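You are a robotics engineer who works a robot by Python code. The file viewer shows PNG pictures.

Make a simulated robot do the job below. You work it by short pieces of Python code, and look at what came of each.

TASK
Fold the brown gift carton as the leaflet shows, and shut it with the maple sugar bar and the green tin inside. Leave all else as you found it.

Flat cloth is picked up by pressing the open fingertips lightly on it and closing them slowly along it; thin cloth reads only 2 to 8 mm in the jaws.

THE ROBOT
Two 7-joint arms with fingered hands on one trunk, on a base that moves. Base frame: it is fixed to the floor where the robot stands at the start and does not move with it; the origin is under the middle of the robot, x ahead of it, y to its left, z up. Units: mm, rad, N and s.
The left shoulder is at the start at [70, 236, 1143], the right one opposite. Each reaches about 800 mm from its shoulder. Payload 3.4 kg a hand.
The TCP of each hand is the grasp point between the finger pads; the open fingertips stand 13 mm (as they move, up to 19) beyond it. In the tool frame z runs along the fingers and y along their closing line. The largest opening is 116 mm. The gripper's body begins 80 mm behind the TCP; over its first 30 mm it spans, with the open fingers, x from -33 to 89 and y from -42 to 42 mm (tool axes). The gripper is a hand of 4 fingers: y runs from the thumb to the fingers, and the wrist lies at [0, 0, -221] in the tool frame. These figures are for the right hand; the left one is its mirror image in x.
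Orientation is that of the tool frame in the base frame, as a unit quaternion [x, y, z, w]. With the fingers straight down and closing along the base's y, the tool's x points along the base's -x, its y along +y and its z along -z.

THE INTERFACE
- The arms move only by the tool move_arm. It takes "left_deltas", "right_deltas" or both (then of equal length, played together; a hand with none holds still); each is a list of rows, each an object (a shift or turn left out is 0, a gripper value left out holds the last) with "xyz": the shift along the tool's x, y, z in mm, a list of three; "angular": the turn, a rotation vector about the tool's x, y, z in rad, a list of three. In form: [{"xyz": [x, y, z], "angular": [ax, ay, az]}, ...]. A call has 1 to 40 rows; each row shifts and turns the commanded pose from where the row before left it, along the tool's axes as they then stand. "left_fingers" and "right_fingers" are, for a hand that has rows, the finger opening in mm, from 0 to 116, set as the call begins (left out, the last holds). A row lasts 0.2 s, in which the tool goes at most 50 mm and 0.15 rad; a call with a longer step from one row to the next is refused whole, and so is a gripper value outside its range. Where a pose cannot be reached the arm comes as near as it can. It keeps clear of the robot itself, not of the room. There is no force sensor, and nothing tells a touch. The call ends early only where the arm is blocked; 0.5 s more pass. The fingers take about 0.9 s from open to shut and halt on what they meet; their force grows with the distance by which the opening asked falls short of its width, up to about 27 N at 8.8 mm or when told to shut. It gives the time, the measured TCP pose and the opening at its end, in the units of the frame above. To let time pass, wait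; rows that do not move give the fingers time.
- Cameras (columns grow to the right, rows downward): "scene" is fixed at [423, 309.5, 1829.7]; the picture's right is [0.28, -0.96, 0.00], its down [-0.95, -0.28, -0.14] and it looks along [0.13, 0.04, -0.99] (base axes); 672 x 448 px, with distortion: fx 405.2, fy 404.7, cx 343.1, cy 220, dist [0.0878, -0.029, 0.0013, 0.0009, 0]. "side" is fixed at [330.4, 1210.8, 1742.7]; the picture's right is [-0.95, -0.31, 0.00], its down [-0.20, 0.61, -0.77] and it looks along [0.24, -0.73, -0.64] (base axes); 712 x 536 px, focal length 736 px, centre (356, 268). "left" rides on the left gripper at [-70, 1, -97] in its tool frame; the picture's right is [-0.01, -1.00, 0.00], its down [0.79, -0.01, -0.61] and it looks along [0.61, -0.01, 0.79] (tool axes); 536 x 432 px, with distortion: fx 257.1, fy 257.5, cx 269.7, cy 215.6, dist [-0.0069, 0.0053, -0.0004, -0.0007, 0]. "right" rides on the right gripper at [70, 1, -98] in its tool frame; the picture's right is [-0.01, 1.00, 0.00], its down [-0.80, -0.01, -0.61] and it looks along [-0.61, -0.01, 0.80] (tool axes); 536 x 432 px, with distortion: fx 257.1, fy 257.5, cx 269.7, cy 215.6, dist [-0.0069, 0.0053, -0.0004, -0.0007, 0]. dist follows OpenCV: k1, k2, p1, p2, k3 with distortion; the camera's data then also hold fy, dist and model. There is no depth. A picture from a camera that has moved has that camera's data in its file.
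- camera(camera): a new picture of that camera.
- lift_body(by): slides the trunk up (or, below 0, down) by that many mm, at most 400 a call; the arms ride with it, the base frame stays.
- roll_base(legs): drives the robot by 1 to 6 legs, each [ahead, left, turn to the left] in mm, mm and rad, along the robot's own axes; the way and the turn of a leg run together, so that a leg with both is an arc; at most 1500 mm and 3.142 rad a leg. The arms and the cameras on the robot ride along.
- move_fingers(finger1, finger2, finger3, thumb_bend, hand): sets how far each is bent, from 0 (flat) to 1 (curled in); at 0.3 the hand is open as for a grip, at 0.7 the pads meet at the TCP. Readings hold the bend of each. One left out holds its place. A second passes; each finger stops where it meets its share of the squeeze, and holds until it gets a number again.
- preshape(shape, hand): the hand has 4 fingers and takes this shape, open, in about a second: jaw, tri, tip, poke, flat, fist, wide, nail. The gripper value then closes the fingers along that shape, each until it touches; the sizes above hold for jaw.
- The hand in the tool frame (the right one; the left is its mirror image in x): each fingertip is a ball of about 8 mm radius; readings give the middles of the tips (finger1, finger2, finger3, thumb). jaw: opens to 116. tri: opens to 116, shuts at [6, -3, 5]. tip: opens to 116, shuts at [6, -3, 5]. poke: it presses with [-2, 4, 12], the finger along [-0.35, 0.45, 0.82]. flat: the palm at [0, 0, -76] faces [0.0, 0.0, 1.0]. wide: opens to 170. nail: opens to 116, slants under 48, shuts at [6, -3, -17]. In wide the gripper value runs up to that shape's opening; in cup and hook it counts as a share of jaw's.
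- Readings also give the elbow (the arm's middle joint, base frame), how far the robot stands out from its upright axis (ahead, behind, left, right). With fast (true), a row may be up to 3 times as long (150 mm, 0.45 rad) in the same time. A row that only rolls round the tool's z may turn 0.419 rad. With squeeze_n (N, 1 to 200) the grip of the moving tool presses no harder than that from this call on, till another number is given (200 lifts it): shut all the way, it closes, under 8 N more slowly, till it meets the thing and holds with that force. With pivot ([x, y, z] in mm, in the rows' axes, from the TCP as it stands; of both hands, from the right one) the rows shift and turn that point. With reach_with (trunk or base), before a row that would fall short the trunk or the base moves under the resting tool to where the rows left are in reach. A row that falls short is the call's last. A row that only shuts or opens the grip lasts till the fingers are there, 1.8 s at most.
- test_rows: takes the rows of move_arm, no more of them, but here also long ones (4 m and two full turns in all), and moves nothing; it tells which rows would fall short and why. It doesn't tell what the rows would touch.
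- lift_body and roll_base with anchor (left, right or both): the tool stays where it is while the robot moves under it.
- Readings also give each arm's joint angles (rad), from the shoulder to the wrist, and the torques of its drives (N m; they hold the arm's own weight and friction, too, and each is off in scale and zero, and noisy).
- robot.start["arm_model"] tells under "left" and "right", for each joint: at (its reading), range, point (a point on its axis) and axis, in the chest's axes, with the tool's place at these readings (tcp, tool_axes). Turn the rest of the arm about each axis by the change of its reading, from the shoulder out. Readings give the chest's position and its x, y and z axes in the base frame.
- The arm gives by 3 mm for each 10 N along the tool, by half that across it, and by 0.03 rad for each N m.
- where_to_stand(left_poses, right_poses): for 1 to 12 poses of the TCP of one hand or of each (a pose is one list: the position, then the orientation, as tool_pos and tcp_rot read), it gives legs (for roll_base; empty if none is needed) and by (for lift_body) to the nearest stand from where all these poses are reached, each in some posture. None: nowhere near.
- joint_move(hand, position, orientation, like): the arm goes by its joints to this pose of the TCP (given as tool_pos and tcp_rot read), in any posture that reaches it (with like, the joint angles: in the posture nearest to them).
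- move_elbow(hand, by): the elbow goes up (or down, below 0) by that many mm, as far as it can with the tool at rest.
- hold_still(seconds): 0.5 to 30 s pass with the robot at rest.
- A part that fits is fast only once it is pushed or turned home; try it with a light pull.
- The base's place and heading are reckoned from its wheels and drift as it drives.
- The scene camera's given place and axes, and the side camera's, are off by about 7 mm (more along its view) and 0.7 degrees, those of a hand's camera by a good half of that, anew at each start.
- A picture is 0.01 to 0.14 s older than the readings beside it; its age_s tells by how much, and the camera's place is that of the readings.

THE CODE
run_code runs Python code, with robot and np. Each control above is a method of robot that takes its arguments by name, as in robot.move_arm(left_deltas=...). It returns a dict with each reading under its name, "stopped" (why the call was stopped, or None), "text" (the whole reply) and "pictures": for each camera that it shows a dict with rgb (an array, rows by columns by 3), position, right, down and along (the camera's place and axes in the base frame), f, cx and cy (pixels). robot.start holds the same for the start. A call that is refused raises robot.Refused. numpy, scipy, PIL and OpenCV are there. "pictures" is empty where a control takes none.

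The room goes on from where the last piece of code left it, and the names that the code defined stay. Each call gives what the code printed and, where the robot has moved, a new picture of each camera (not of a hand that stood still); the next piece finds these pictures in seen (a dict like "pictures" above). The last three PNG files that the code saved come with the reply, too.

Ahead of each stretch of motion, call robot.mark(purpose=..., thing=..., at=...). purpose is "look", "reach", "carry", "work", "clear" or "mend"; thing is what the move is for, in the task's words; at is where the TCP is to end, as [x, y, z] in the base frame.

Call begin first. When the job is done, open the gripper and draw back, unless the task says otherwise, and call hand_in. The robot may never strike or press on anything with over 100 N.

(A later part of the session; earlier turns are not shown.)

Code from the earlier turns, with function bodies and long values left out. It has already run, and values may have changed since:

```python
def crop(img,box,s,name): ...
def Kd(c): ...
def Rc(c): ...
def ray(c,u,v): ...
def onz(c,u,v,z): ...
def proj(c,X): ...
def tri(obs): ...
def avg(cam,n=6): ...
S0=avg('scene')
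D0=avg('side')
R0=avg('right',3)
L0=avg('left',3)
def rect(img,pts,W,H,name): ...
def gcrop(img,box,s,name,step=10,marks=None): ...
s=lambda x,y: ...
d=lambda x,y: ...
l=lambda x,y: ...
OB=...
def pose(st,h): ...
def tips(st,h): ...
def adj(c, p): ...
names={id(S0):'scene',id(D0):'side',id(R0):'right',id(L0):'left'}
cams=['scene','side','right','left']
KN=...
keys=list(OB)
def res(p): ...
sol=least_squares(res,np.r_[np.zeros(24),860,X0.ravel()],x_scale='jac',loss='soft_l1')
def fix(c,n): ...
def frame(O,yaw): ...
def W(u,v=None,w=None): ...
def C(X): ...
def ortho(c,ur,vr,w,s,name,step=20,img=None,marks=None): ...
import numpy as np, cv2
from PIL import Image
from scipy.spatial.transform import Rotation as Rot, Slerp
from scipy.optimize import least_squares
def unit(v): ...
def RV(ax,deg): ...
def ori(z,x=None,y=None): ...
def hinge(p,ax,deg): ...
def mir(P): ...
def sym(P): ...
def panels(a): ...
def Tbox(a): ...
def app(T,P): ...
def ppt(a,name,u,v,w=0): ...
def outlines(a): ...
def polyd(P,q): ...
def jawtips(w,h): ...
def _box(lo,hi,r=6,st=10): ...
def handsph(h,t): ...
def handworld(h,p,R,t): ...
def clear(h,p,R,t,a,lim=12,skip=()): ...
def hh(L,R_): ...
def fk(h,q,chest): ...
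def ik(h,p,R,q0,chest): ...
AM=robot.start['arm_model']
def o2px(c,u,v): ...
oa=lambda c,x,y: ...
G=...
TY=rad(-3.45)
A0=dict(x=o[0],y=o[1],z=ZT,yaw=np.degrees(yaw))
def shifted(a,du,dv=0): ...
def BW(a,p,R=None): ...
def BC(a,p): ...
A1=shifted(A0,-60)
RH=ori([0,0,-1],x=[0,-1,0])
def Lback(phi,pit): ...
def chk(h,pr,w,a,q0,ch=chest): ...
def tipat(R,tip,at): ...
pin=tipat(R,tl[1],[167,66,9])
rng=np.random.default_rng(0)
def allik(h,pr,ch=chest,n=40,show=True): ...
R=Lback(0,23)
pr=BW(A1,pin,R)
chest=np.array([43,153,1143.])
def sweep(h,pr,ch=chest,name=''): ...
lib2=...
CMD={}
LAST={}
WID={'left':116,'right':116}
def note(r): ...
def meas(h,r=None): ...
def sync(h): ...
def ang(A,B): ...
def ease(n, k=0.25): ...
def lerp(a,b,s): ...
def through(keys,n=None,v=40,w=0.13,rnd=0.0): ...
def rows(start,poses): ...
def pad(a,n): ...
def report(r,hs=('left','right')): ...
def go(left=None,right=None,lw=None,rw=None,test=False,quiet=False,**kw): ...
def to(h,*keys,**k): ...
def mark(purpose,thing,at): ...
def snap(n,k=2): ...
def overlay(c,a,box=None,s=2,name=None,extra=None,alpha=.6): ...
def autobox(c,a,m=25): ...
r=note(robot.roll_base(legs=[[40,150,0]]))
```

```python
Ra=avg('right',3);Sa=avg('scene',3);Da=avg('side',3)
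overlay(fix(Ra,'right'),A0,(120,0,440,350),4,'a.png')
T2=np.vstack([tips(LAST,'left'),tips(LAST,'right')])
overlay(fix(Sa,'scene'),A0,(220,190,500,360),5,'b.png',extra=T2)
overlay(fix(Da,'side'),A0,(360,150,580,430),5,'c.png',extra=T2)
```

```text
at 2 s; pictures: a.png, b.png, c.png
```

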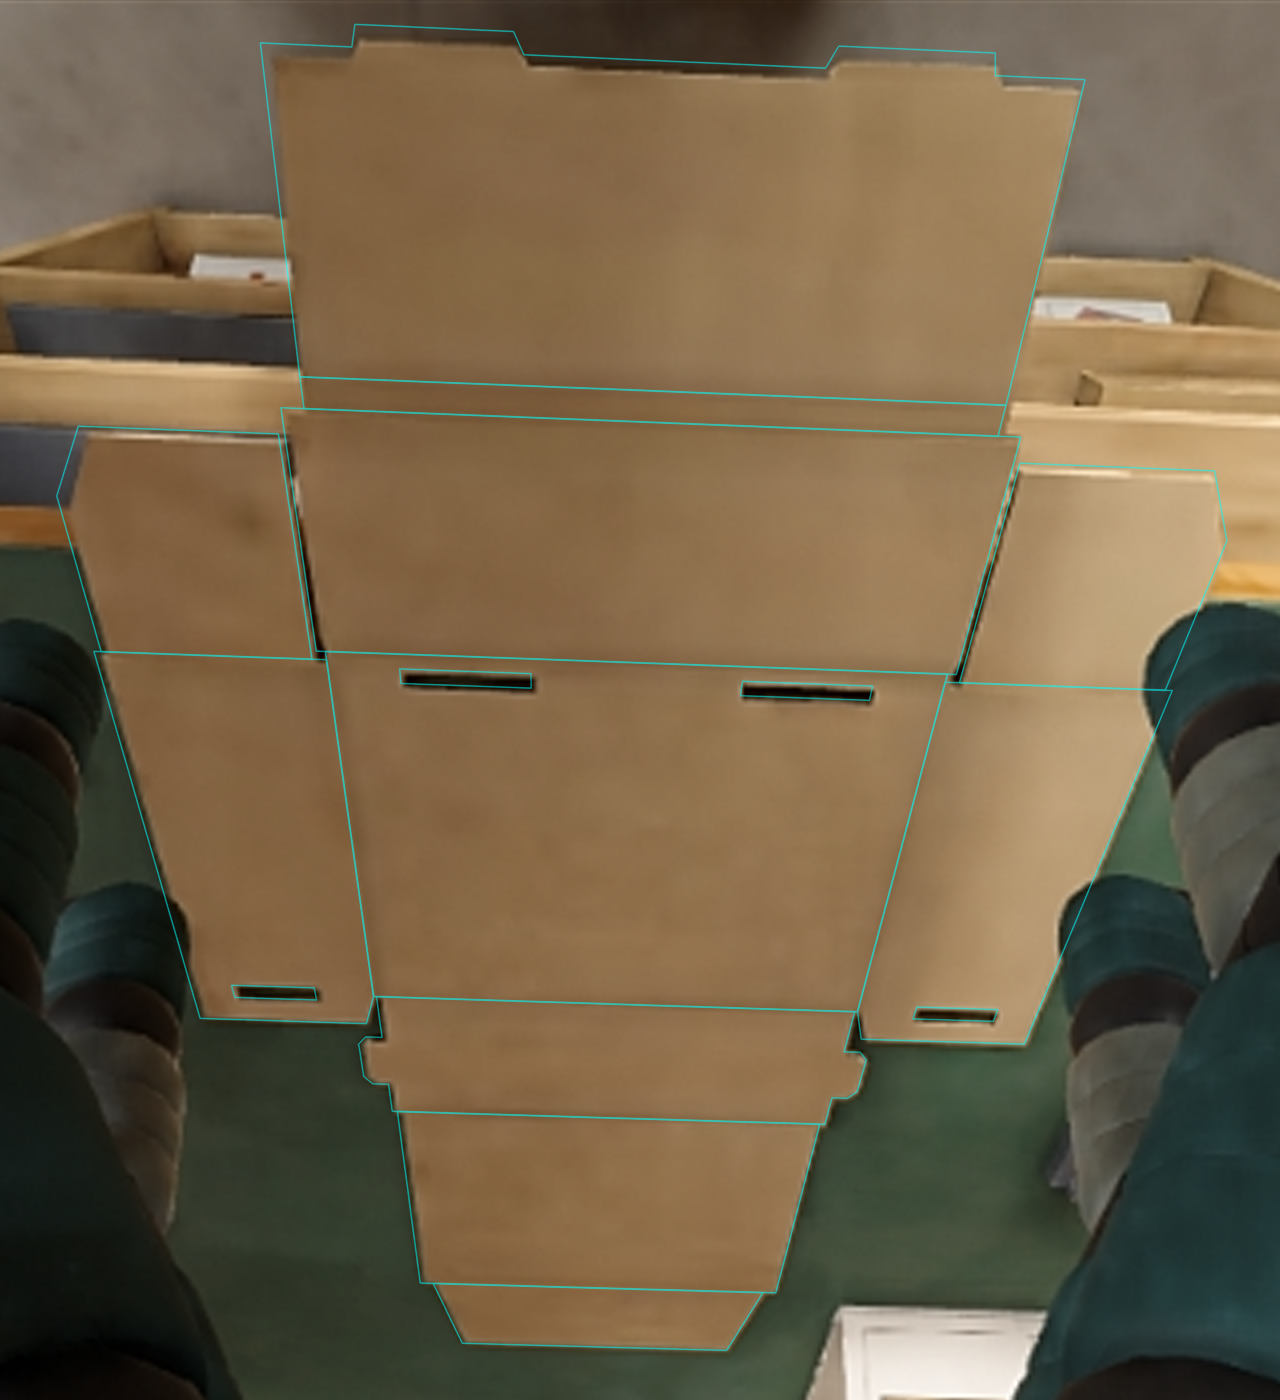

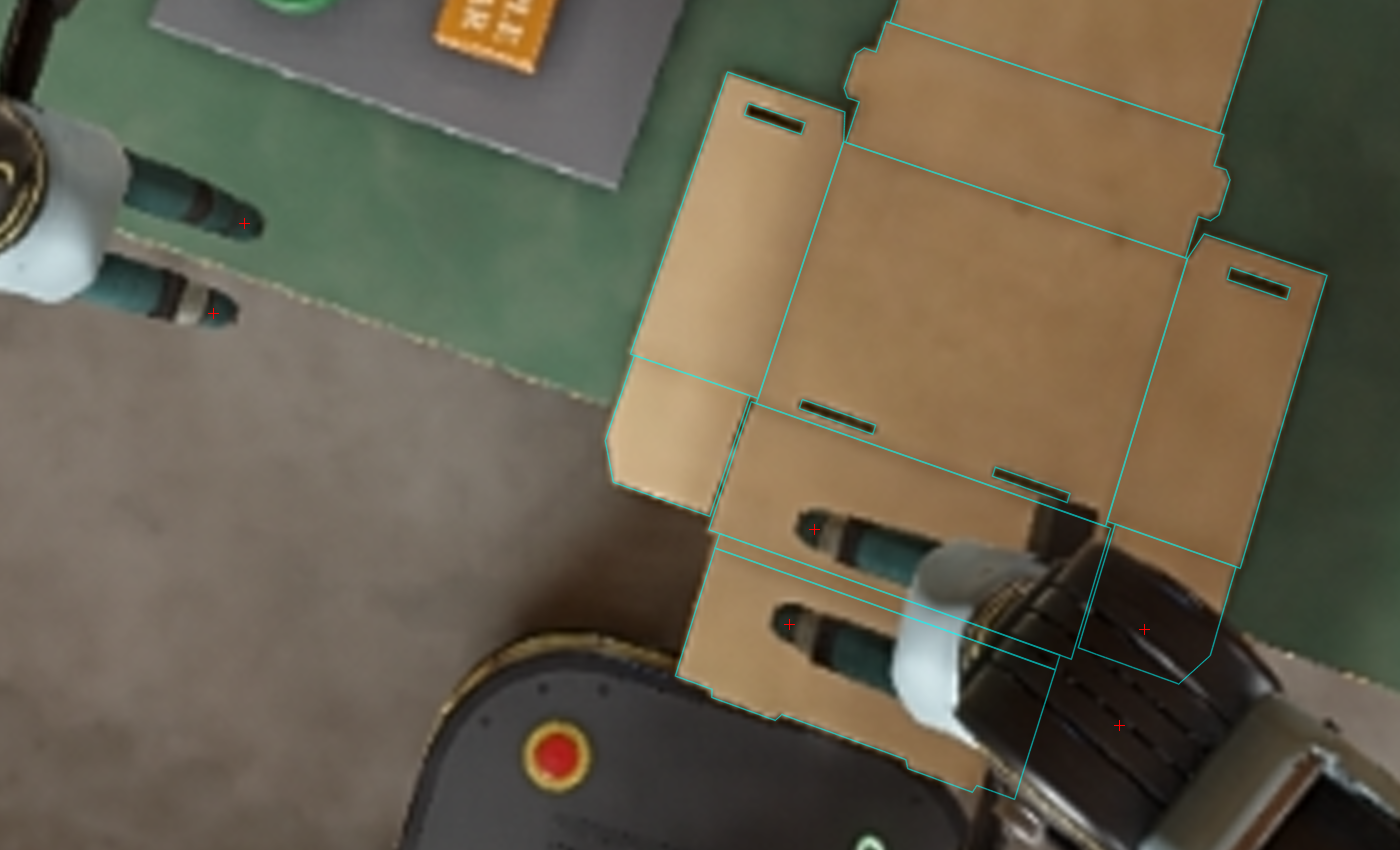

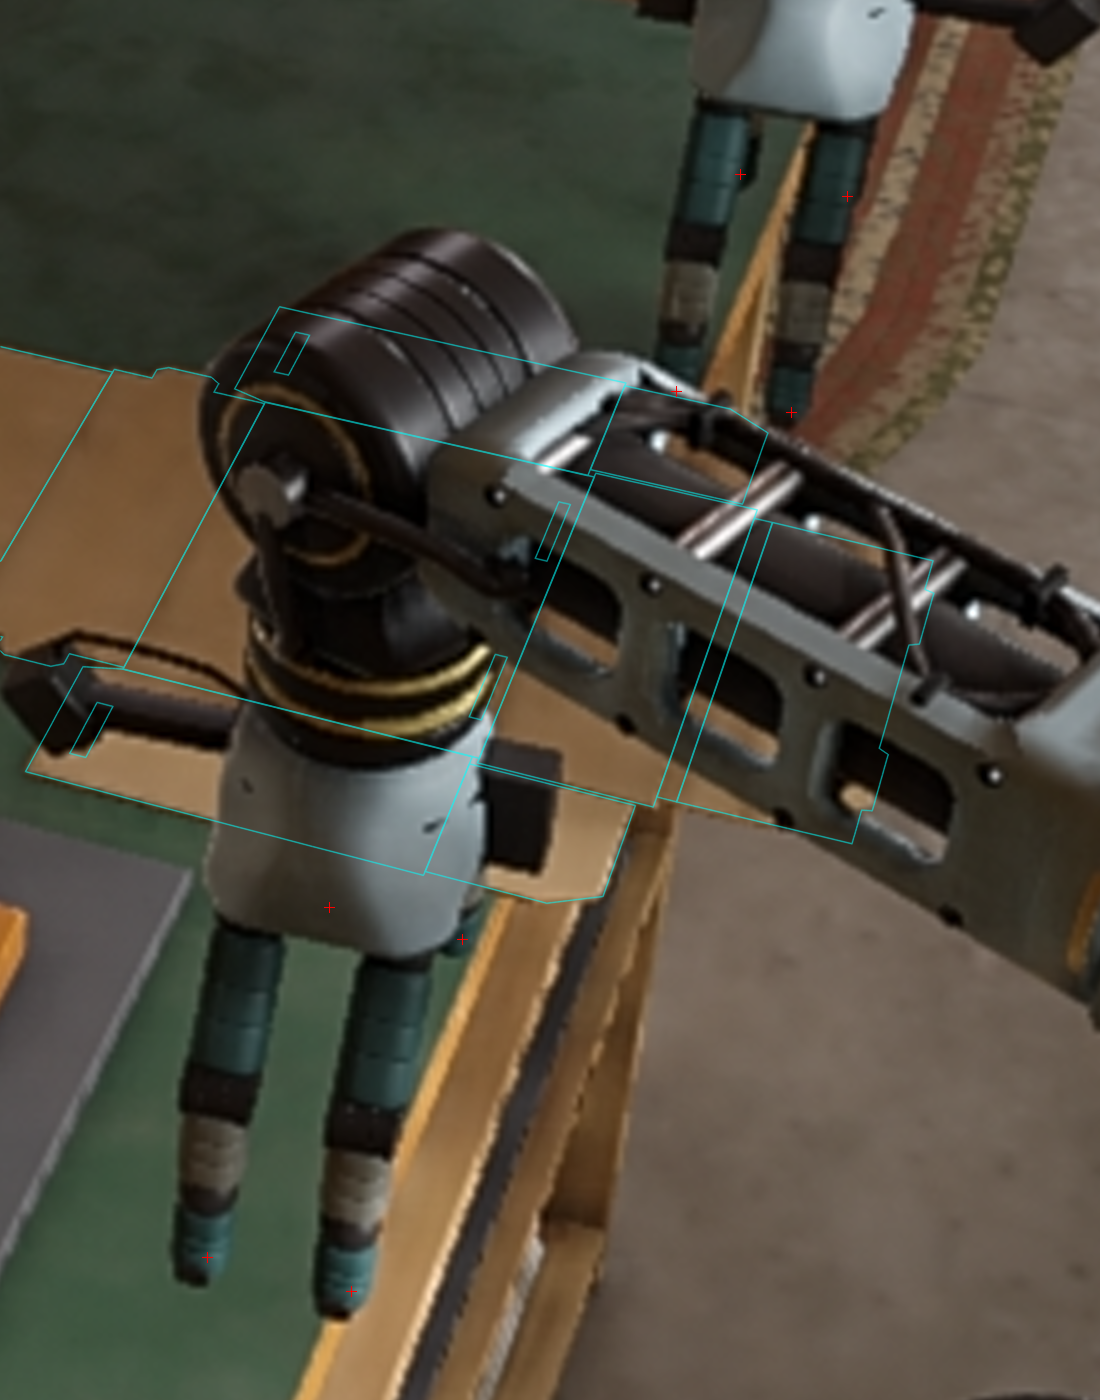

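```python
chest=np.array(LAST['chest position']);sync('left');sync('right')
qL=np.array(LAST['left_joint angles'])
Lh=BW(A1,[186,175,140],Lback(0,28))
qh,e=ik('left',*Lh,np.array([0.97,0.65,-1.06,1.4,2.24,-1.16,1.7]),chest)
with np.printoptions(precision=2):
    print(Lh[0],qh,e)
    for s_ in np.linspace(0,1,9):
        p_,R_,pts=fk('left',qL+(qh-qL)*s_,chest);print(p_.round(),R_[:,2],pts[3].round(),clear('left',p_,R_,116,A0,40),hh((p_,R_,116),(*BW(A0,[52,-10,19],RH),68)))
Rhov=BW(A0,[52,-10,40],RH)
P=to('right',BW(A0,[45,-10,80],RH),Rhov,rnd=1)
go(right=P,test=True);
```

```text
[ 587.34  325.01 1005.4 ] [ 1.15  0.85 -1.    1.23  2.28 -1.44  1.8 ] 0.003154766690582785
[ 442.  538. 1015.] [ 0.  0. -1.] [ 157.  646. 1221.] [] (267.8, 'f4t', 'bbox')
[ 446.  551. 1006.] [ 0.04 -0.18 -0.98] [ 142.  656. 1190.] [] (282.4, 'f4t', 'bbox')
[457. 550. 993.] [ 0.08 -0.36 -0.93] [ 139.  660. 1156.] [] (281.7, 'f3t', 'bbox')
[473. 536. 981.] [ 0.11 -0.52 -0.85] [ 147.  658. 1124.] [] (270.1, 'f3t', 'bbox')
[495. 509. 972.] [ 0.12 -0.66 -0.75] [ 166.  652. 1095.] [] (248.7, 'f3t', 'bbox')
[521. 472. 970.] [ 0.11 -0.76 -0.64] [ 194.  640. 1075.] ['tray:f1t 35.0', 'tin:f1t 40.4'] (218.8, 'f3t', 'bbox')
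[546. 427. 975.] [ 0.07 -0.83 -0.55] [ 228.  623. 1064.] ['tray:f1t 34.7', 'bar:f1t 33.1', 'tin:f1t 30.1'] (180.6, 'f3t', 'bbox')
[569. 376. 988.] [ 0.02 -0.87 -0.49] [ 264.  601. 1065.] ['tray:f1t 45.0', 'bar:f1t 30.0'] (138.0, 'f3t', 'bbox')
[ 587.  325. 1005.] [-0.04 -0.88 -0.47] [ 299.  577. 1078.] [] (96.8, 'f3t', 'bbox')
15 rows: every row is in reach
right fingertips at the last pose, as now bent (base frame): [[436.0, 125.0, 900.0], [438.0, 163.0, 900.0], [570.0, 157.0, 900.0], [568.0, 119.0, 900.0]]
at 2 s; pictures: scene, side
```

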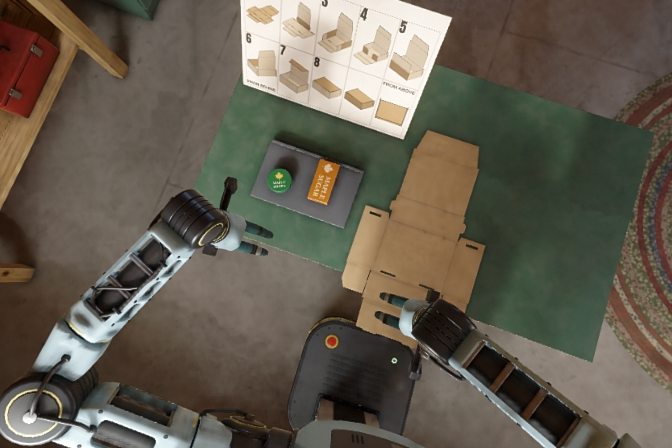

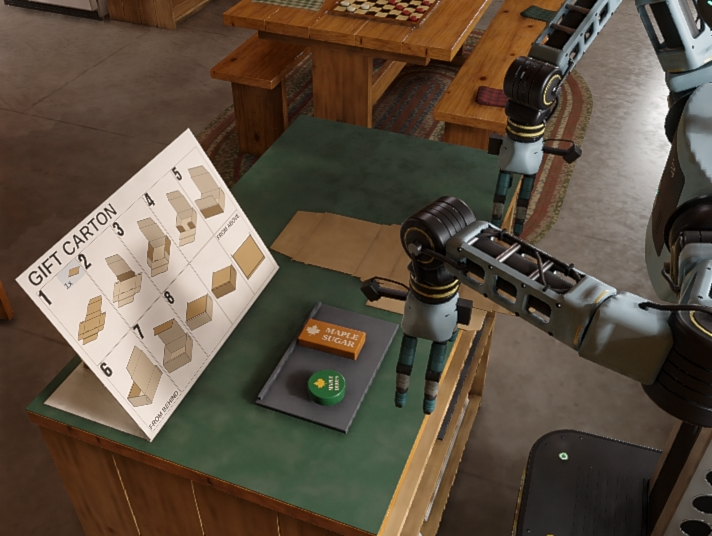

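```python
Lh=BW(A1,[186,175,155],Lback(0,28))
qh,e=ik('left',*Lh,np.array([0.97,0.65,-1.0,1.3,2.2,-1.3,1.7]),chest)
mark('reach','brown gift carton, back wall',Lh[0])
r=note(robot.joint_move(hand='left',position=list(map(float,Lh[0])),orientation=list(map(float,Rot.from_matrix(Lh[1]).as_quat())),like=list(map(float,qh))))
CMD['left']=Lh;report(r)
if not r['stopped'] and np.linalg.norm(meas('left')[0]-Lh[0])<8:
    Lw=BW(A1,[186,135,85],Lback(0,23))
    mark('reach','brown gift carton, base',Rhov[0])
    P=to('right',BW(A0,[45,-10,80],RH),Rhov,rnd=1)
    r=go(left=to('left',Lw,n=len(P)),right=P,lw=50,rw=68)
```

```text
t 5.1 stopped None
left [ 587.1  325.6 1019.6] err (array([-0.24,  0.59, -0.8 ]), array([-0. ,  0.1,  0.1])) w 115.9 q [1.131, 0.843, -0.906, 1.253, 2.232, -1.473, 1.859] tq [13.14, 2.73, 6.01, 3.4, 0.77, 0.13, 0.07] 
   tips [[-19.0, 66.0, 5.2], [18.8, 66.3, 4.3], [19.2, -65.5, 5.0], [-19.2, -66.1, 4.5]] bend [0.3, 0.3, 0.3, 0.3] elbow [299.2, 577.2, 1074.5]
right [ 389.9  149.2 1024.6] err (array([ 0.2, -2.1, -1. ]), array([ 0.11, -0.  , -0.  ])) w 115.8 q [2.644, 0.119, -2.206, 1.927, -0.539, 1.058, 2.709] tq [8.92, 3.4, 3.22, -4.43, -0.06, 0.07, 0.04] 
   tips [[18.7, 65.7, 5.3], [-19.0, 66.1, 5.5], [-19.3, -66.8, 5.0], [18.6, -66.2, 5.8]] bend [0.3, 0.3, 0.3, 0.3] elbow [257.4, -100.5, 1372.8]
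t 9.2 stopped None
left [585.6 285.2 950.6] err (array([0.24, 0.14, 0.2 ]), array([-0.16, -0.27,  0.13])) w 49.5 q [0.976, 0.773, -0.93, 1.241, 2.26, -1.335, 1.716] tq [13.59, 2.27, 5.7, 3.53, 0.8, -0.04, 0.05] 
   tips [[-18.8, 31.9, 5.2], [18.5, 32.0, 5.6], [18.9, -32.2, 3.9], [-18.6, -33.2, 3.9]] bend [0.53, 0.53, 0.53, 0.52] elbow [294.9, 560.6, 1038.4]
right [502.3 139.7 905.5] err (array([-1.98, -4.2 ,  0.1 ]), array([-0.24,  0.09, -0.08])) w 68.9 q [2.042, 0.143, -2.18, 1.566, -1.04, 1.1, 1.197] tq [14.19, 1.9, 6.08, -2.39, -0.07, 0.09, 0.06] 
   tips [[19.1, 42.6, 5.1], [-19.6, 41.9, 5.4], [-19.7, -41.5, 4.6], [19.1, -41.8, 4.8]] bend [0.46, 0.46, 0.46, 0.47] elbow [359.7, -100.0, 1254.8]
at 9 s; pictures: scene, right, left, side
```

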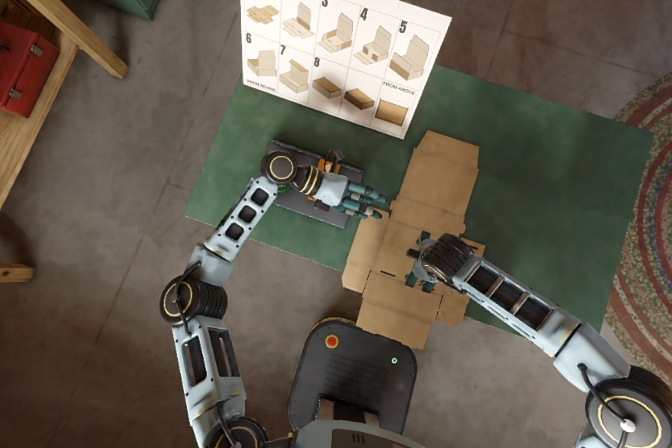

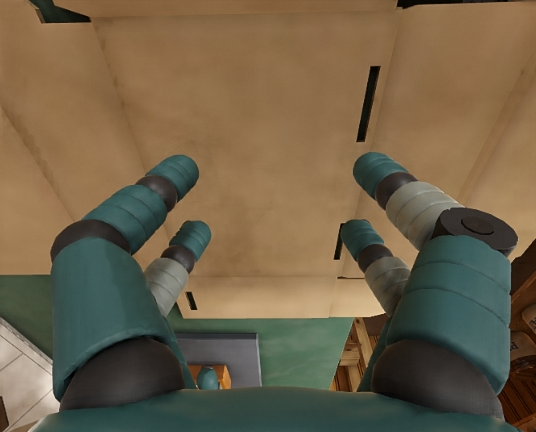

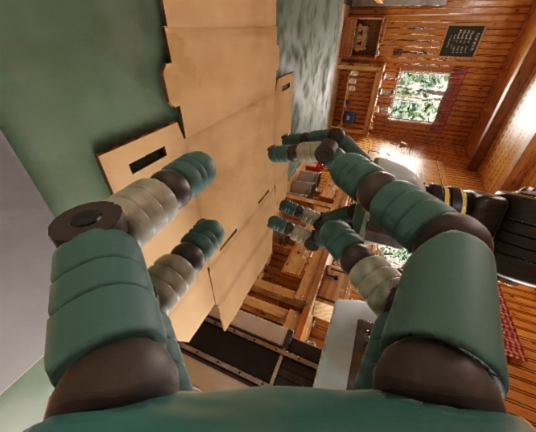

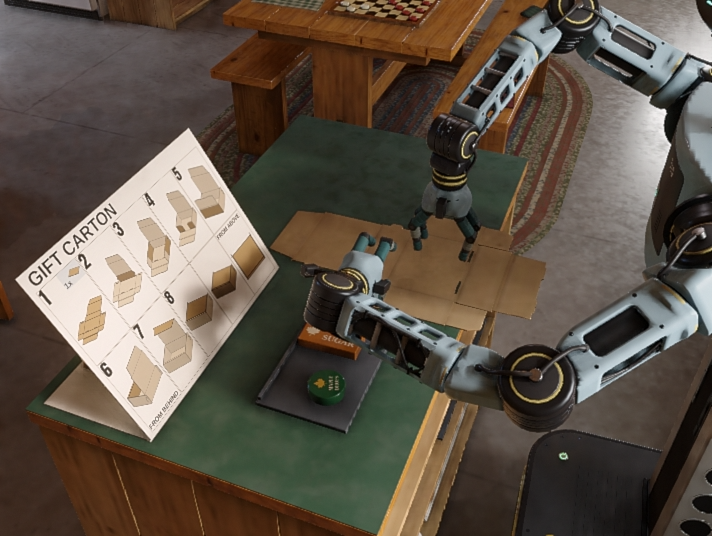

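```python
Rb=avg('right',3);Lb=avg('left',3);Db=avg('side',3);Sb=avg('scene',3)
T2=np.vstack([tips(LAST,'left'),tips(LAST,'right')])
overlay(fix(Rb,'right'),A0,None,3,'a.png',extra=T2[4:])
overlay(fix(Lb,'left'),A0,(0,0,420,380),3.5,'b.png',extra=T2)
overlay(fix(Db,'side'),A0,(290,110,560,350),5,'c.png',extra=T2)
print(Rb['position'],Lb['position'])
```

```text
[ 499.9   70.4 1003.8] [660.5 371.2 987.8]
at 9 s; pictures: a.png, b.png, c.png
```

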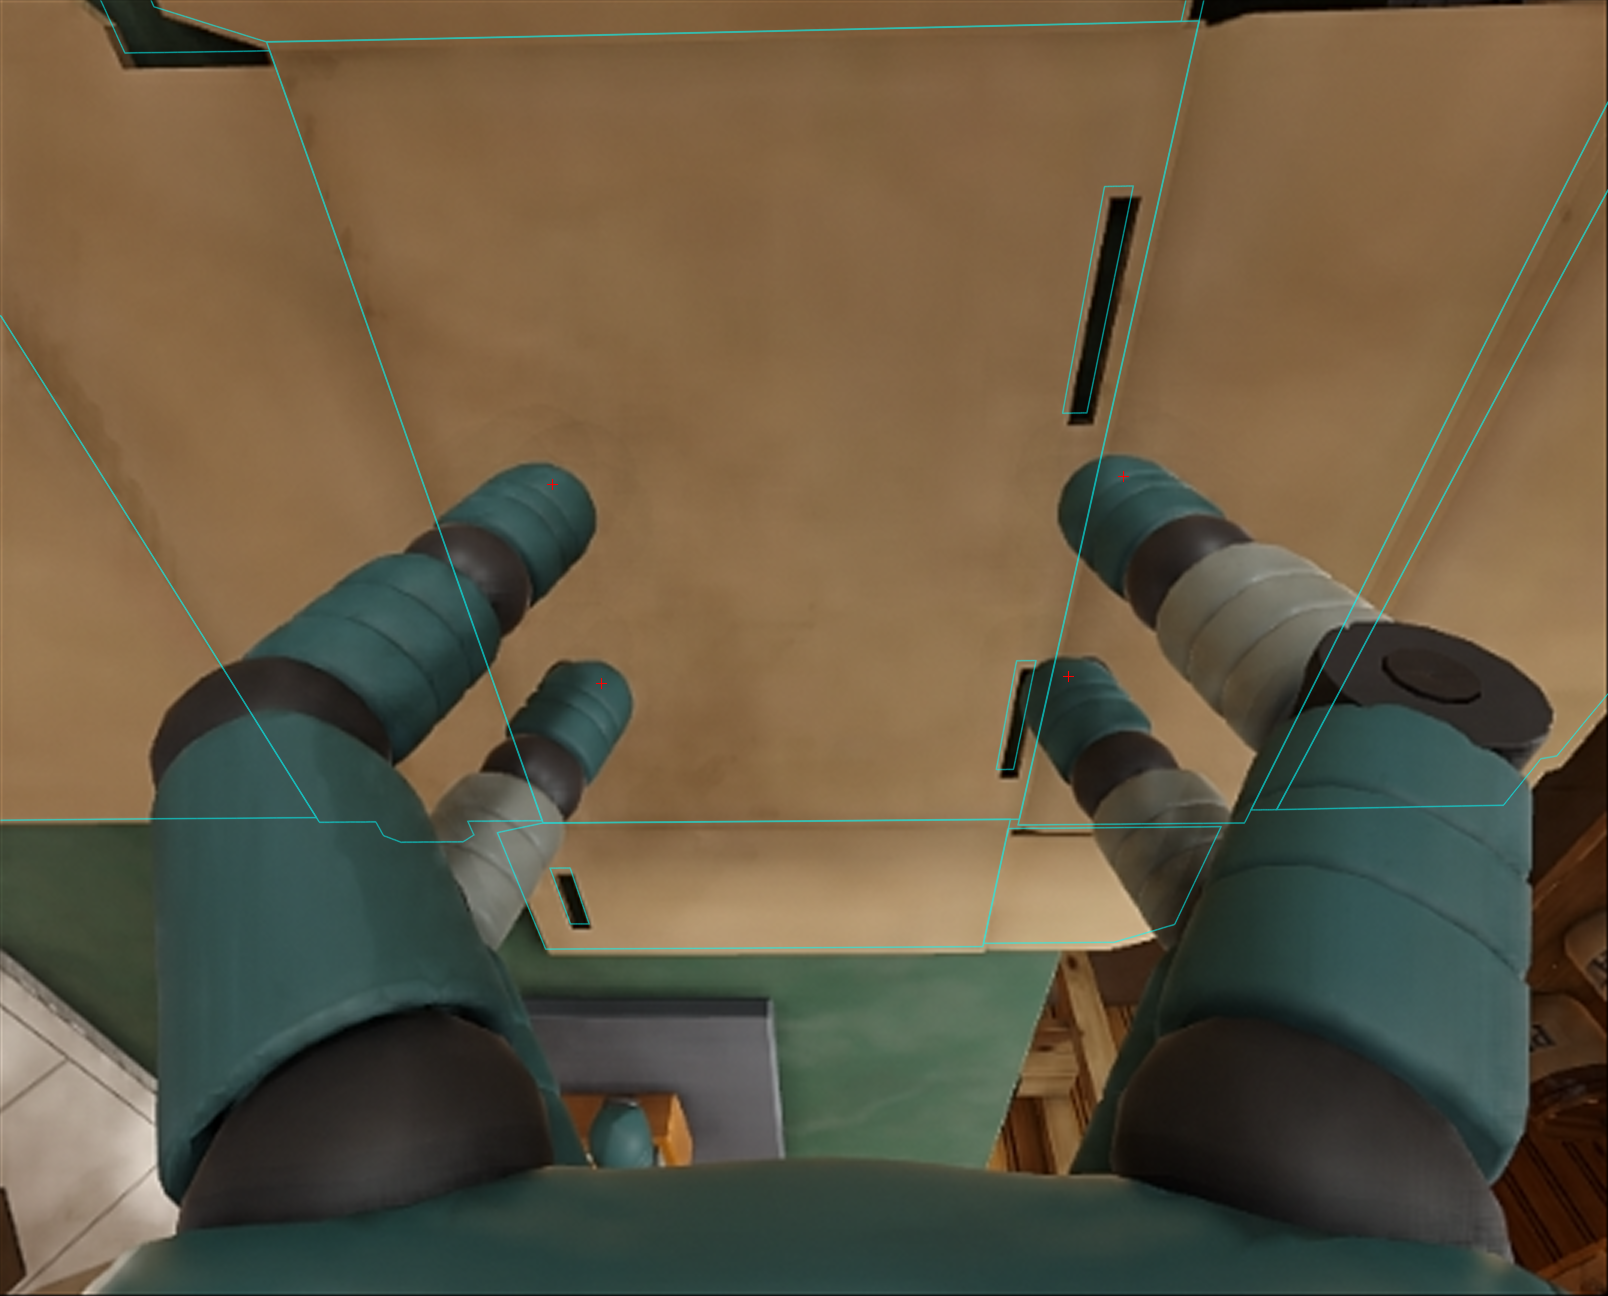

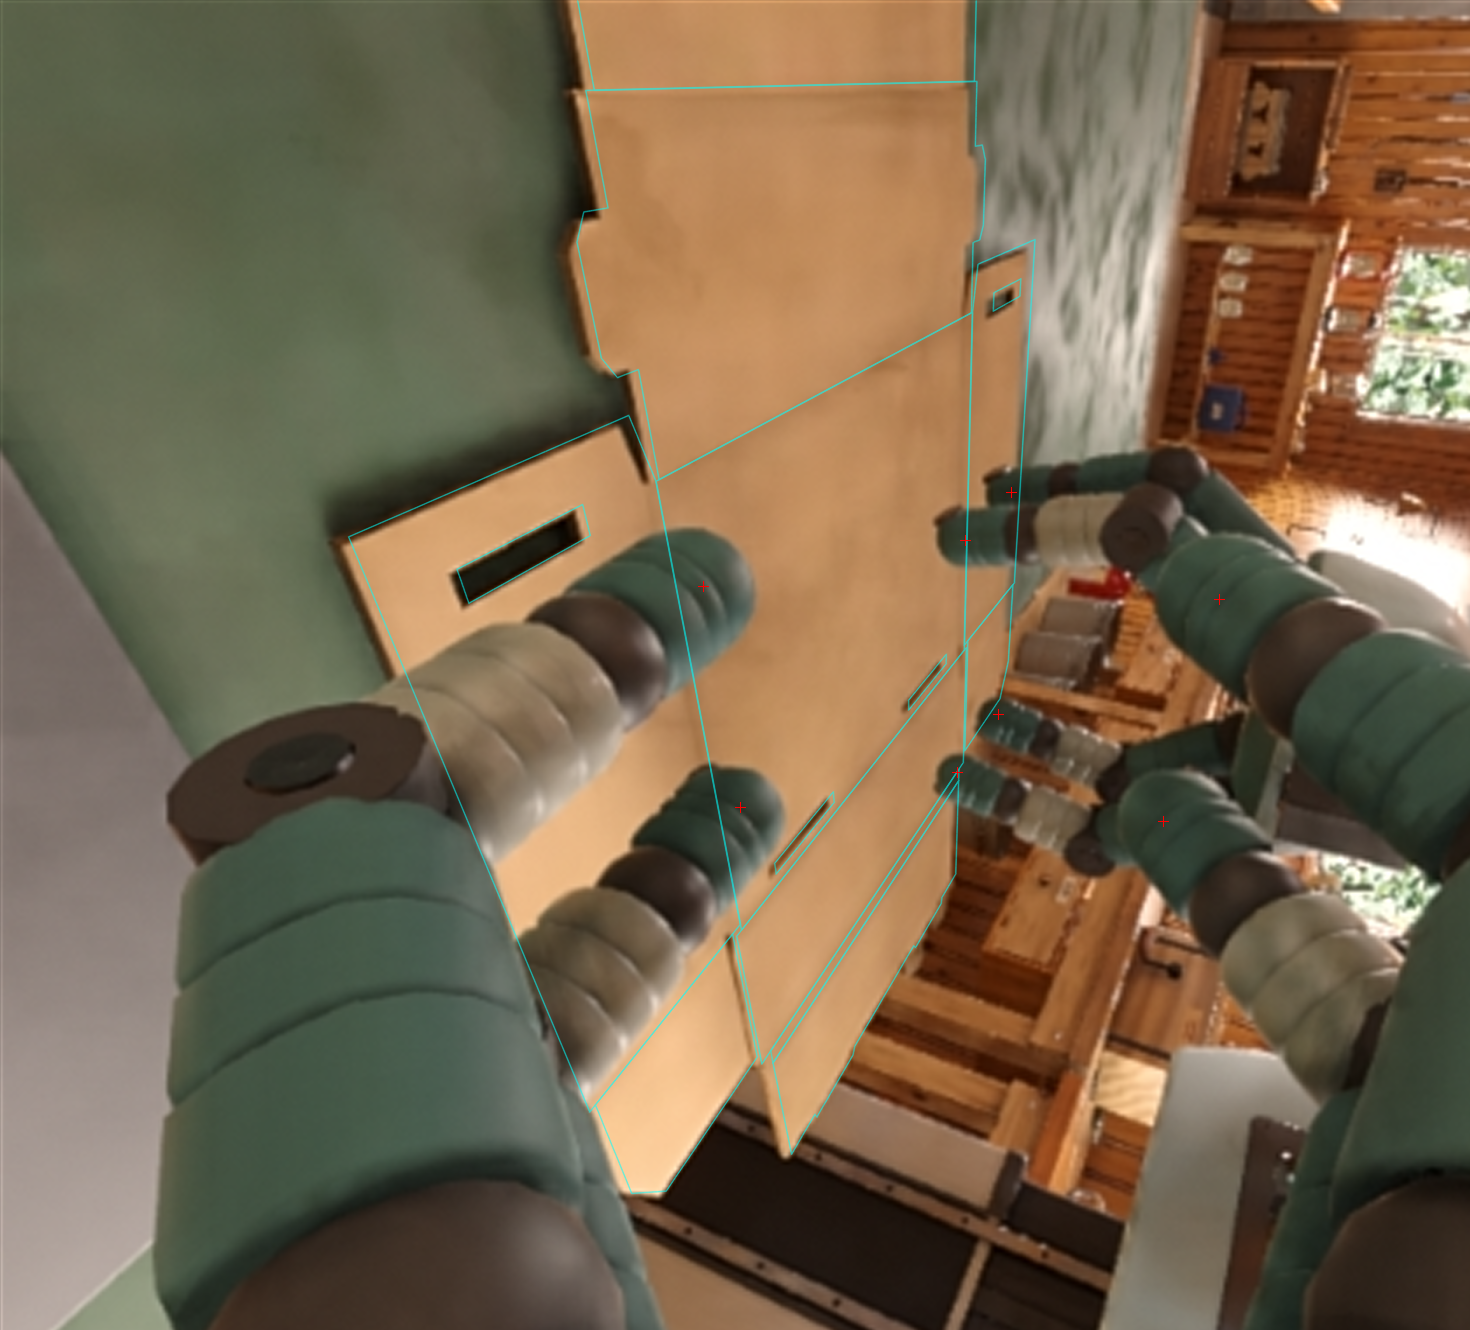

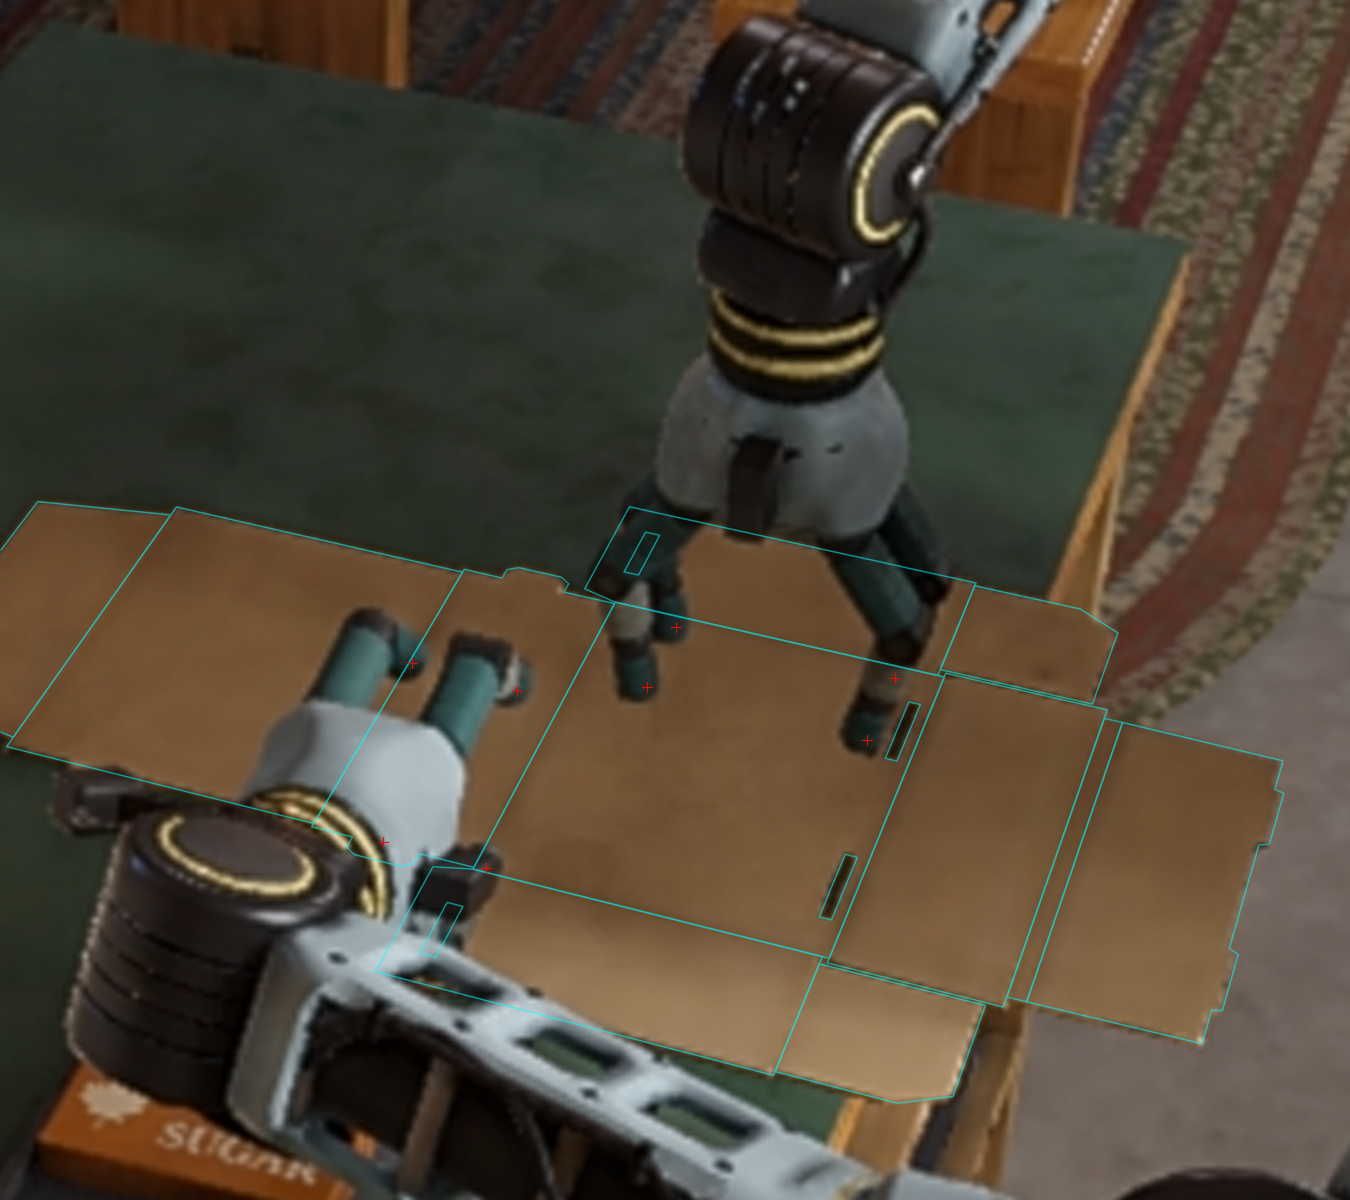

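```python
names.update({id(Ra):'right',id(Rb):'right',id(Lb):'left',id(Db):'side',id(Sb):'scene'})
ra=lambda x,y:(Ra,120+x/4,y/4); rb=lambda x,y:(Rb,x/3,y/3); lb=lambda x,y:(Lb,x/3.5,y/3.5)
OB2={k:list(v) for k,v in OB.items()}
add={'tuckL':[ra(728,1350)],'tuckR':[ra(463,1342)],'lidL':[ra(776,1294)],'lidR':[ra(420,1283)],
'sideL_back':[ra(1027,1046),rb(550,953),lb(340,543)],'sideR_back':[ra(202,1020),lb(1029,248)],
'baseBL':[ra(857,1014),lb(648,483)],'baseBR':[ra(377,997),rb(274,62)],
'baseFL':[ra(957,685),rb(1012,831),lb(728,936)],'baseFR':[ra(321,659)],
'sideL_front':[ra(1168,693),rb(984,951),lb(592,1110)],'sideR_front':[ra(101,656)],
'slotL':[ra(807,695),rb(1019,722),lb(800,836)],'slotR':[ra(469,683),rb(1102,317),lb(926,686)],
'sslotL':[ra(957,1016),rb(574,901),lb(518,559)],'sslotR':[ra(277,993),lb(1001,302)],
'innerL':[ra(1079,92),lb(787,1157)],'innerR':[ra(273,59)],'earL':[ra(1211,477),lb(628,1193)],'earR':[ra(88,437)]}
for k,v in add.items(): OB2[k]+=v
TR=tips(LAST,'right');TL=tips(LAST,'left')
FT=[(*rb(1113,510),TR[0]),(*rb(1072,702),TR[1]),(*rb(588,705),TR[2]),(*rb(541,519),TR[3]),
    (*lb(691,592),TL[0]),(*lb(732,818),TL[1]),(*lb(1170,822),TL[2]),(*lb(1218,597),TL[3])]
shots=[R0,L0,Ra,Rb,Lb];sid={id(c):i for i,c in enumerate(shots)}
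def wshift(c,p):
    c=dict(c);Q=Rot.from_rotvec(p[3:]).as_matrix();c['position']=c['position']+p[:3];c['right'],c['down'],c['along']=Rc(c)@Q.T;return c
def camof(c,cp,sp,dr):
    k=adj(c,cp[names[id(c)]])
    if id(c) in sid:
        i=sid[id(c)];k=wshift(k,sp[i]+(np.r_[dr[0],dr[1],0,0,0,dr[2]] if i>=2 else 0))
    return k
allc={id(c):c for o in OB2.values() for c,_,_ in o}
def res2(p):
    cp={n:p[6*i:6*i+6] for i,n in enumerate(cams)};z=p[24];dr=p[25:28];sp=p[28:58].reshape(5,6);X=p[58:].reshape(-1,3);out=[]
    for n in cams: out+=list(cp[n]/(np.array([5,5,9,.008,.008,.008]) if n in('scene','side') else np.array([2.5,2.5,4,.005,.005,.005])))
    out+=list(dr/[2,2,.003])+list((sp/[1,1,.8,.002,.002,.002]).ravel())
    K={i:camof(c,cp,sp,dr) for i,c in allc.items()}
    for k,x in zip(keys,X):
        for c,u,v in OB2[k]: out+=list((proj(K[id(c)],x)[0]-[u,v])/0.6)
        out.append((x[2]-z)/(2 if k[:5] in('inner','front','earL','earR') else .4))
    for n,c,x,u,v in KN: out+=list((proj(adj(c,cp[n]),x)[0]-[u,v])/1.0)
    for c,u,v,x in FT: out+=list((proj(adj(c,cp[names[id(c)]]),x)[0]-[u,v])/1.5)
    return np.array(out)
p0=np.r_[sol.x[:25],np.zeros(33),sol.x[25:]]
sol2=least_squares(res2,p0,x_scale='jac',loss='soft_l1',max_nfev=25);p=sol2.x
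CP={n:p[6*i:6*i+6] for i,n in enumerate(cams)}
with np.printoptions(precision=4): print(CP,p[24],p[25:28],sol2.cost);print(p[28:58].reshape(5,6))
XB=dict(zip(keys,p[58:].reshape(-1,3)));ZT=p[24]
ax=(XB['tuckL']+XB['tuckR']+XB['lidL']+XB['lidR']-XB['innerL']-XB['innerR']-XB['frontL']-XB['frontR']);yaw=np.arctan2(ax[1],ax[0])
O=(XB['slotL']+XB['slotR']+XB['baseFL']+XB['baseFR'])/4;O[2]=ZT;CO,CR=frame(O,yaw);CO=W(-2.4,0,0);print(CO,np.degrees(yaw))
for k in keys: print(k,C(XB[k]))
print([np.round(proj(adj(c,CP[names[id(c)]]),x)[0]-[u,v],1) for c,u,v,x in FT])
```

```text
{'scene': array([ 2.5696, -1.4433, -1.2407,  0.0032, -0.0057, -0.0055]), 'side': array([-0.1459, -2.9888,  6.4993, -0.0011, -0.0074, -0.0024]), 'right': array([ 0.7563, -3.1582, -1.1134,  0.006 ,  0.0137, -0.0019]), 'left': array([ 0.1934, -0.5105,  1.2341, -0.002 ,  0.0034, -0.0019])} 863.043333261251 [ 0.2804  0.145  -0.0003] 46.042223486299335
[[ 1.2722 -0.2172 -0.0106 -0.0006 -0.0012 -0.0009]
 [ 0.1052 -0.1952 -0.2645  0.0001 -0.0001 -0.    ]
 [-0.2622 -1.6321  0.9989 -0.0004 -0.0005 -0.0004]
 [ 0.1852  0.6805  0.0382  0.      0.0001  0.    ]
 [ 0.1424  0.3452  0.04    0.0003 -0.0001  0.0002]]
[451. 156. 863.] -3.091786960906171
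tuckL [371.8  65.8   0. ]
tuckR [371.5 -66.1  -0. ]
lidL [317.1  82.8  -0. ]
lidR [317.7 -82.6  -0.1]
sideL_back [144.7 149.7   0.1]
sideR_back [ 144.7 -149.7    0. ]
baseBL [131.6  85.3  -0. ]
baseBR [131.8 -85.2  -0. ]
baseFL [ 0.5 88.9 -0.1]
baseFR [ -0.3 -88.2  -0. ]
sideL_front [  0.9 148.8   0.2]
sideR_front [   1.2 -149.5    0. ]
earL [-58.4 137.9  -1.7]
earR [ -57.9 -137.3   -0.2]
frontL [-64.9  88.3  -0.3]
frontR [-65.  -88.7   0.3]
innerL [-132.4   81.3   -0.7]
innerR [-132.   -80.9   -0.6]
slotL [ 4.8 47.3 -0.1]
slotR [  4.7 -48.    0.2]
sslotL [130.4 121.1   0. ]
sslotR [ 130.6 -120.8   -0. ]
[array([ 1.1, -1.8]), array([-3. , -0.4]), array([2.3, 1.3]), array([ 0.6, -1.7]), array([ 0.3, -0.9]), array([ 0.2, -1.1]), array([-1.7,  1.5]), array([0.5, 0.9])]
at 9 s; pictures: none, as the robot has not moved
```

```python
lib3=r'''
def jawtips(w,h):
    y=w/2+8;t=np.array([[19,y,5],[-19,y,5],[-19,-y,5],[19,-y,5]],float)
    if h=='left': t[:,0]*=-1
    return t
_fixed={}
def handsph(h,t):
    if np.isscalar(t): t=jawtips(t,h)
    t=np.array(t,float);S=[];N=[];sg=-1 if h=='left' else 1
    for i in range(4):
        sy=1 if i<2 else -1;x=t[i,0];ty=t[i,1]*sy
        root=np.array([x,27*sy,-88]);pip=np.array([x,sy*min(51,PIPY(ty)),-49+max(0,33-ty)*.2]);dip=np.array([x,sy*(ty+(1 if ty<50 else -4)),t[i,2]-21])
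        for A,B,r0,r1,nm in ((t[i],dip,8,8.5,'d'),(dip,pip,9,10.5,'m'),(pip,root,12,12,'p')):
            for s in np.linspace(0,1,7):
                S.append(np.r_[A+(B-A)*s,r0+(r1-r0)*s]);N.append('f%d%s'%(i+1,'t' if s==0 and nm=='d' else nm))
    if h not in _fixed:
        S2=[];N2=[]
        for nm,b in [('body',_box((-33,-42,-165),(33,42,-78))),('cam',_box((52,-16,-120),(89,16,-80))),('cam',_box((33,-6,-130),(60,6,-108),5)),('bbox',_box((-55,-10,-160),(-33,10,-112))),('wrist',np.array([[0,0,-175,36],[0,0,-221,58]],float))]:
            b=b.copy();b[:,0]*=sg;S2+=list(b);N2+=[nm]*len(b)
        _fixed[h]=(S2,N2)
    return np.array(S+_fixed[h][0]),np.array(N+_fixed[h][1])
def PIPY(ty): return 51-max(0,33-ty)*.45
'''
open('lib3.py','w').write(lib3);exec(lib3)
S1,D1=fix(S0,'scene'),fix(D0,'side');R1=fix(R0,'right')
for c,uv in [(S1,(250,238)),(S1,(330,265.5)),(S1,(470,317)),(S1,(520,335.5)),(fix(Ra,'right'),(125,136.5)),(fix(Ra,'right'),(435,149.5))]: print(C(onz(c,*uv,ZT-2)))
for k,o in G.items():
    X,e=tri([(S1,*o[0][1:]),(D1,*o[1][1:])]);print(k,X,C(X),e)
A0=dict(x=CO[0],y=CO[1],z=ZT,yaw=np.degrees(yaw))
TABLE=(W(-28.5,0,-2),np.array([np.cos(TY),np.sin(TY),0]))
CMD['right']=(CMD['right'][0]+[-.5,-2,0],CMD['right'][1])
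Rp=BW(A0,[53,-10,11.3],RH)
mark('reach','brown gift carton, base',Rp[0])
r=go(right=to('right',Rp,n=4))
```

```text
[-22.8 384.1  -2. ]
[-22.2 181.8  -2. ]
[ -26.6 -163.1   -2. ]
[ -27.8 -280.    -2. ]
[ -29.4 -161.2   -2. ]
[-28.5 164.6  -2. ]
barFL [676.7 432.6 887.9] [210.4 288.4  24.8] [array([-0. ,  0.3]), array([-0.4, -0.1])]
barFR [675.1 381.6 886.3] [211.5 237.4  23.3] [array([0., 0.]), array([-0.,  0.])]
barNR [577.9 385.8 886.4] [114.3 236.3  23.4] [array([ 0.1, -0.3]), array([0.5, 0.2])]
barNL [580.  436.1 887.6] [113.6 286.7  24.6] [array([ 0. , -0.1]), array([0.2, 0.1])]
tin [600.6 510.4 889.4] [130.2 362.   26.3] [array([ 0. , -0.1]), array([0.1, 0.1])]
trayNR [534.1 332.5 868.2] [ 73.4 180.8   5.2] [array([ 0. , -0.1]), array([0.2, 0.1])]
trayFR [679.5 324.4 872.4] [219.1 180.5   9.3] [array([-0. ,  0.3]), array([-0.5, -0.1])]
t 10.4 stopped None
left [585.1 285.1 951. ] err (array([-0.26,  0.04,  0.6 ]), array([-0.16, -0.27,  0.13])) w 49.5 q [0.976, 0.773, -0.93, 1.241, 2.26, -1.335, 1.714] tq [13.03, 2.09, 5.64, 3.29, 0.78, -0.05, 0.0] 
   tips [[-18.8, 31.9, 5.2], [18.5, 32.0, 5.6], [18.9, -32.2, 3.9], [-18.6, -33.2, 3.9]] bend [0.53, 0.53, 0.53, 0.52] elbow [294.9, 560.6, 1038.4]
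right [502.9 141.8 876.7] err (array([-0.52, -1.32,  2.36]), array([-0.16,  0.  ,  0.09])) w 68.5 q [1.988, 0.117, -2.211, 1.552, -1.077, 1.045, 1.215] tq [11.21, 0.53, 4.44, -1.46, 0.02, 0.18, 0.01] 
   tips [[19.1, 42.6, 5.1], [-19.6, 41.9, 5.4], [-19.7, -41.5, 4.6], [19.1, -41.8, 4.8]] bend [0.46, 0.47, 0.46, 0.47] elbow [366.4, -97.0, 1240.7]
at 10 s; pictures: scene, right, side
```

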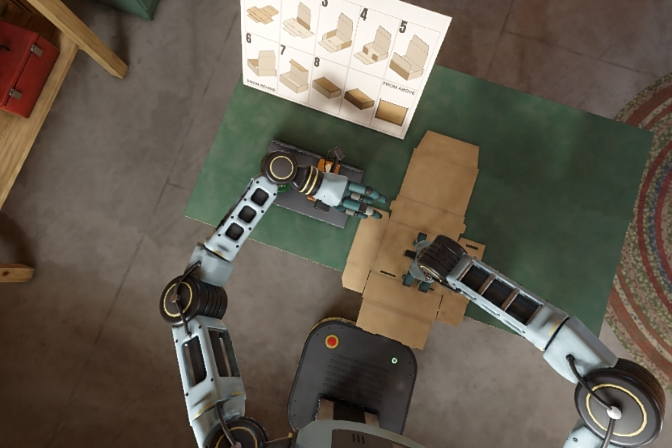

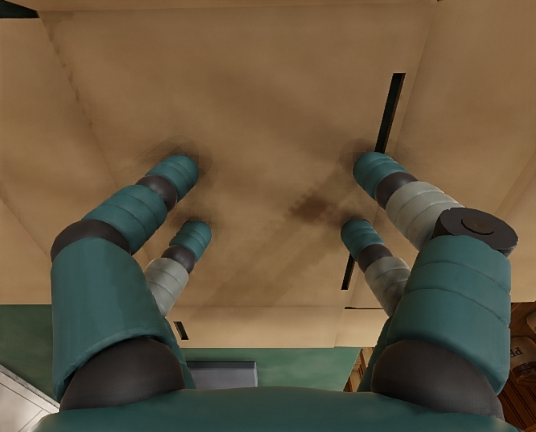

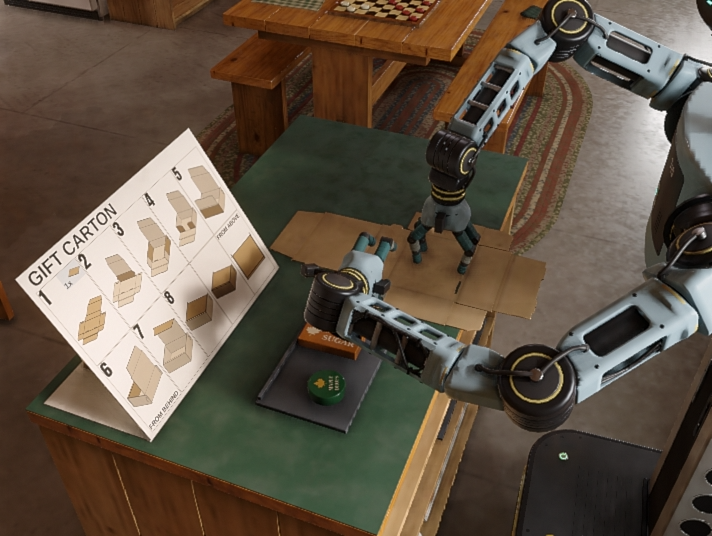

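```python
A1=shifted(A0,-61);A1['edge']=32.5
Rs=BW(A1,[53,-10,11.6],RH)
mark('work','brown gift carton',Rs[0])
r=go(right=to('right',Rs,v=14))
Sb=snap('scene');Rb=snap('right');Lb=snap('left')
overlay(Sb,A1,(300,130,510,390),4,'a.png');overlay(Rb,A1,None,2,'b.png');overlay(Lb,A1,None,2,'c.png')
```

```text
t 12.3 stopped None
left [585.5 285.1 950.6] err (array([0.14, 0.04, 0.2 ]), array([-0.  , -0.21, -0.18])) w 49.5 q [0.976, 0.771, -0.93, 1.239, 2.26, -1.335, 1.714] tq [13.37, 3.12, 5.65, 3.72, 0.78, 0.0, 0.03] 
   tips [[-18.8, 31.9, 5.2], [18.5, 32.0, 5.6], [18.9, -32.2, 3.9], [-18.6, -33.2, 3.9]] bend [0.53, 0.53, 0.53, 0.52] elbow [294.9, 560.6, 1038.4]
right [441.  145.7 876. ] err (array([-1.51, -0.71,  1.36]), array([-0.  , -0.16, -0.15])) w 68.3 q [2.087, 0.122, -2.225, 1.798, -1.105, 0.949, 1.405] tq [10.81, 0.73, 4.32, -0.38, 0.15, 0.09, 0.02] 
   tips [[18.6, 41.9, 4.2], [-18.9, 40.7, 5.9], [-17.8, -43.1, 4.9], [19.1, -41.8, 4.8]] bend [0.47, 0.47, 0.45, 0.47] elbow [358.1, -96.1, 1262.6]
at 12 s; pictures: scene, right, side, a.png, b.png, c.png
```

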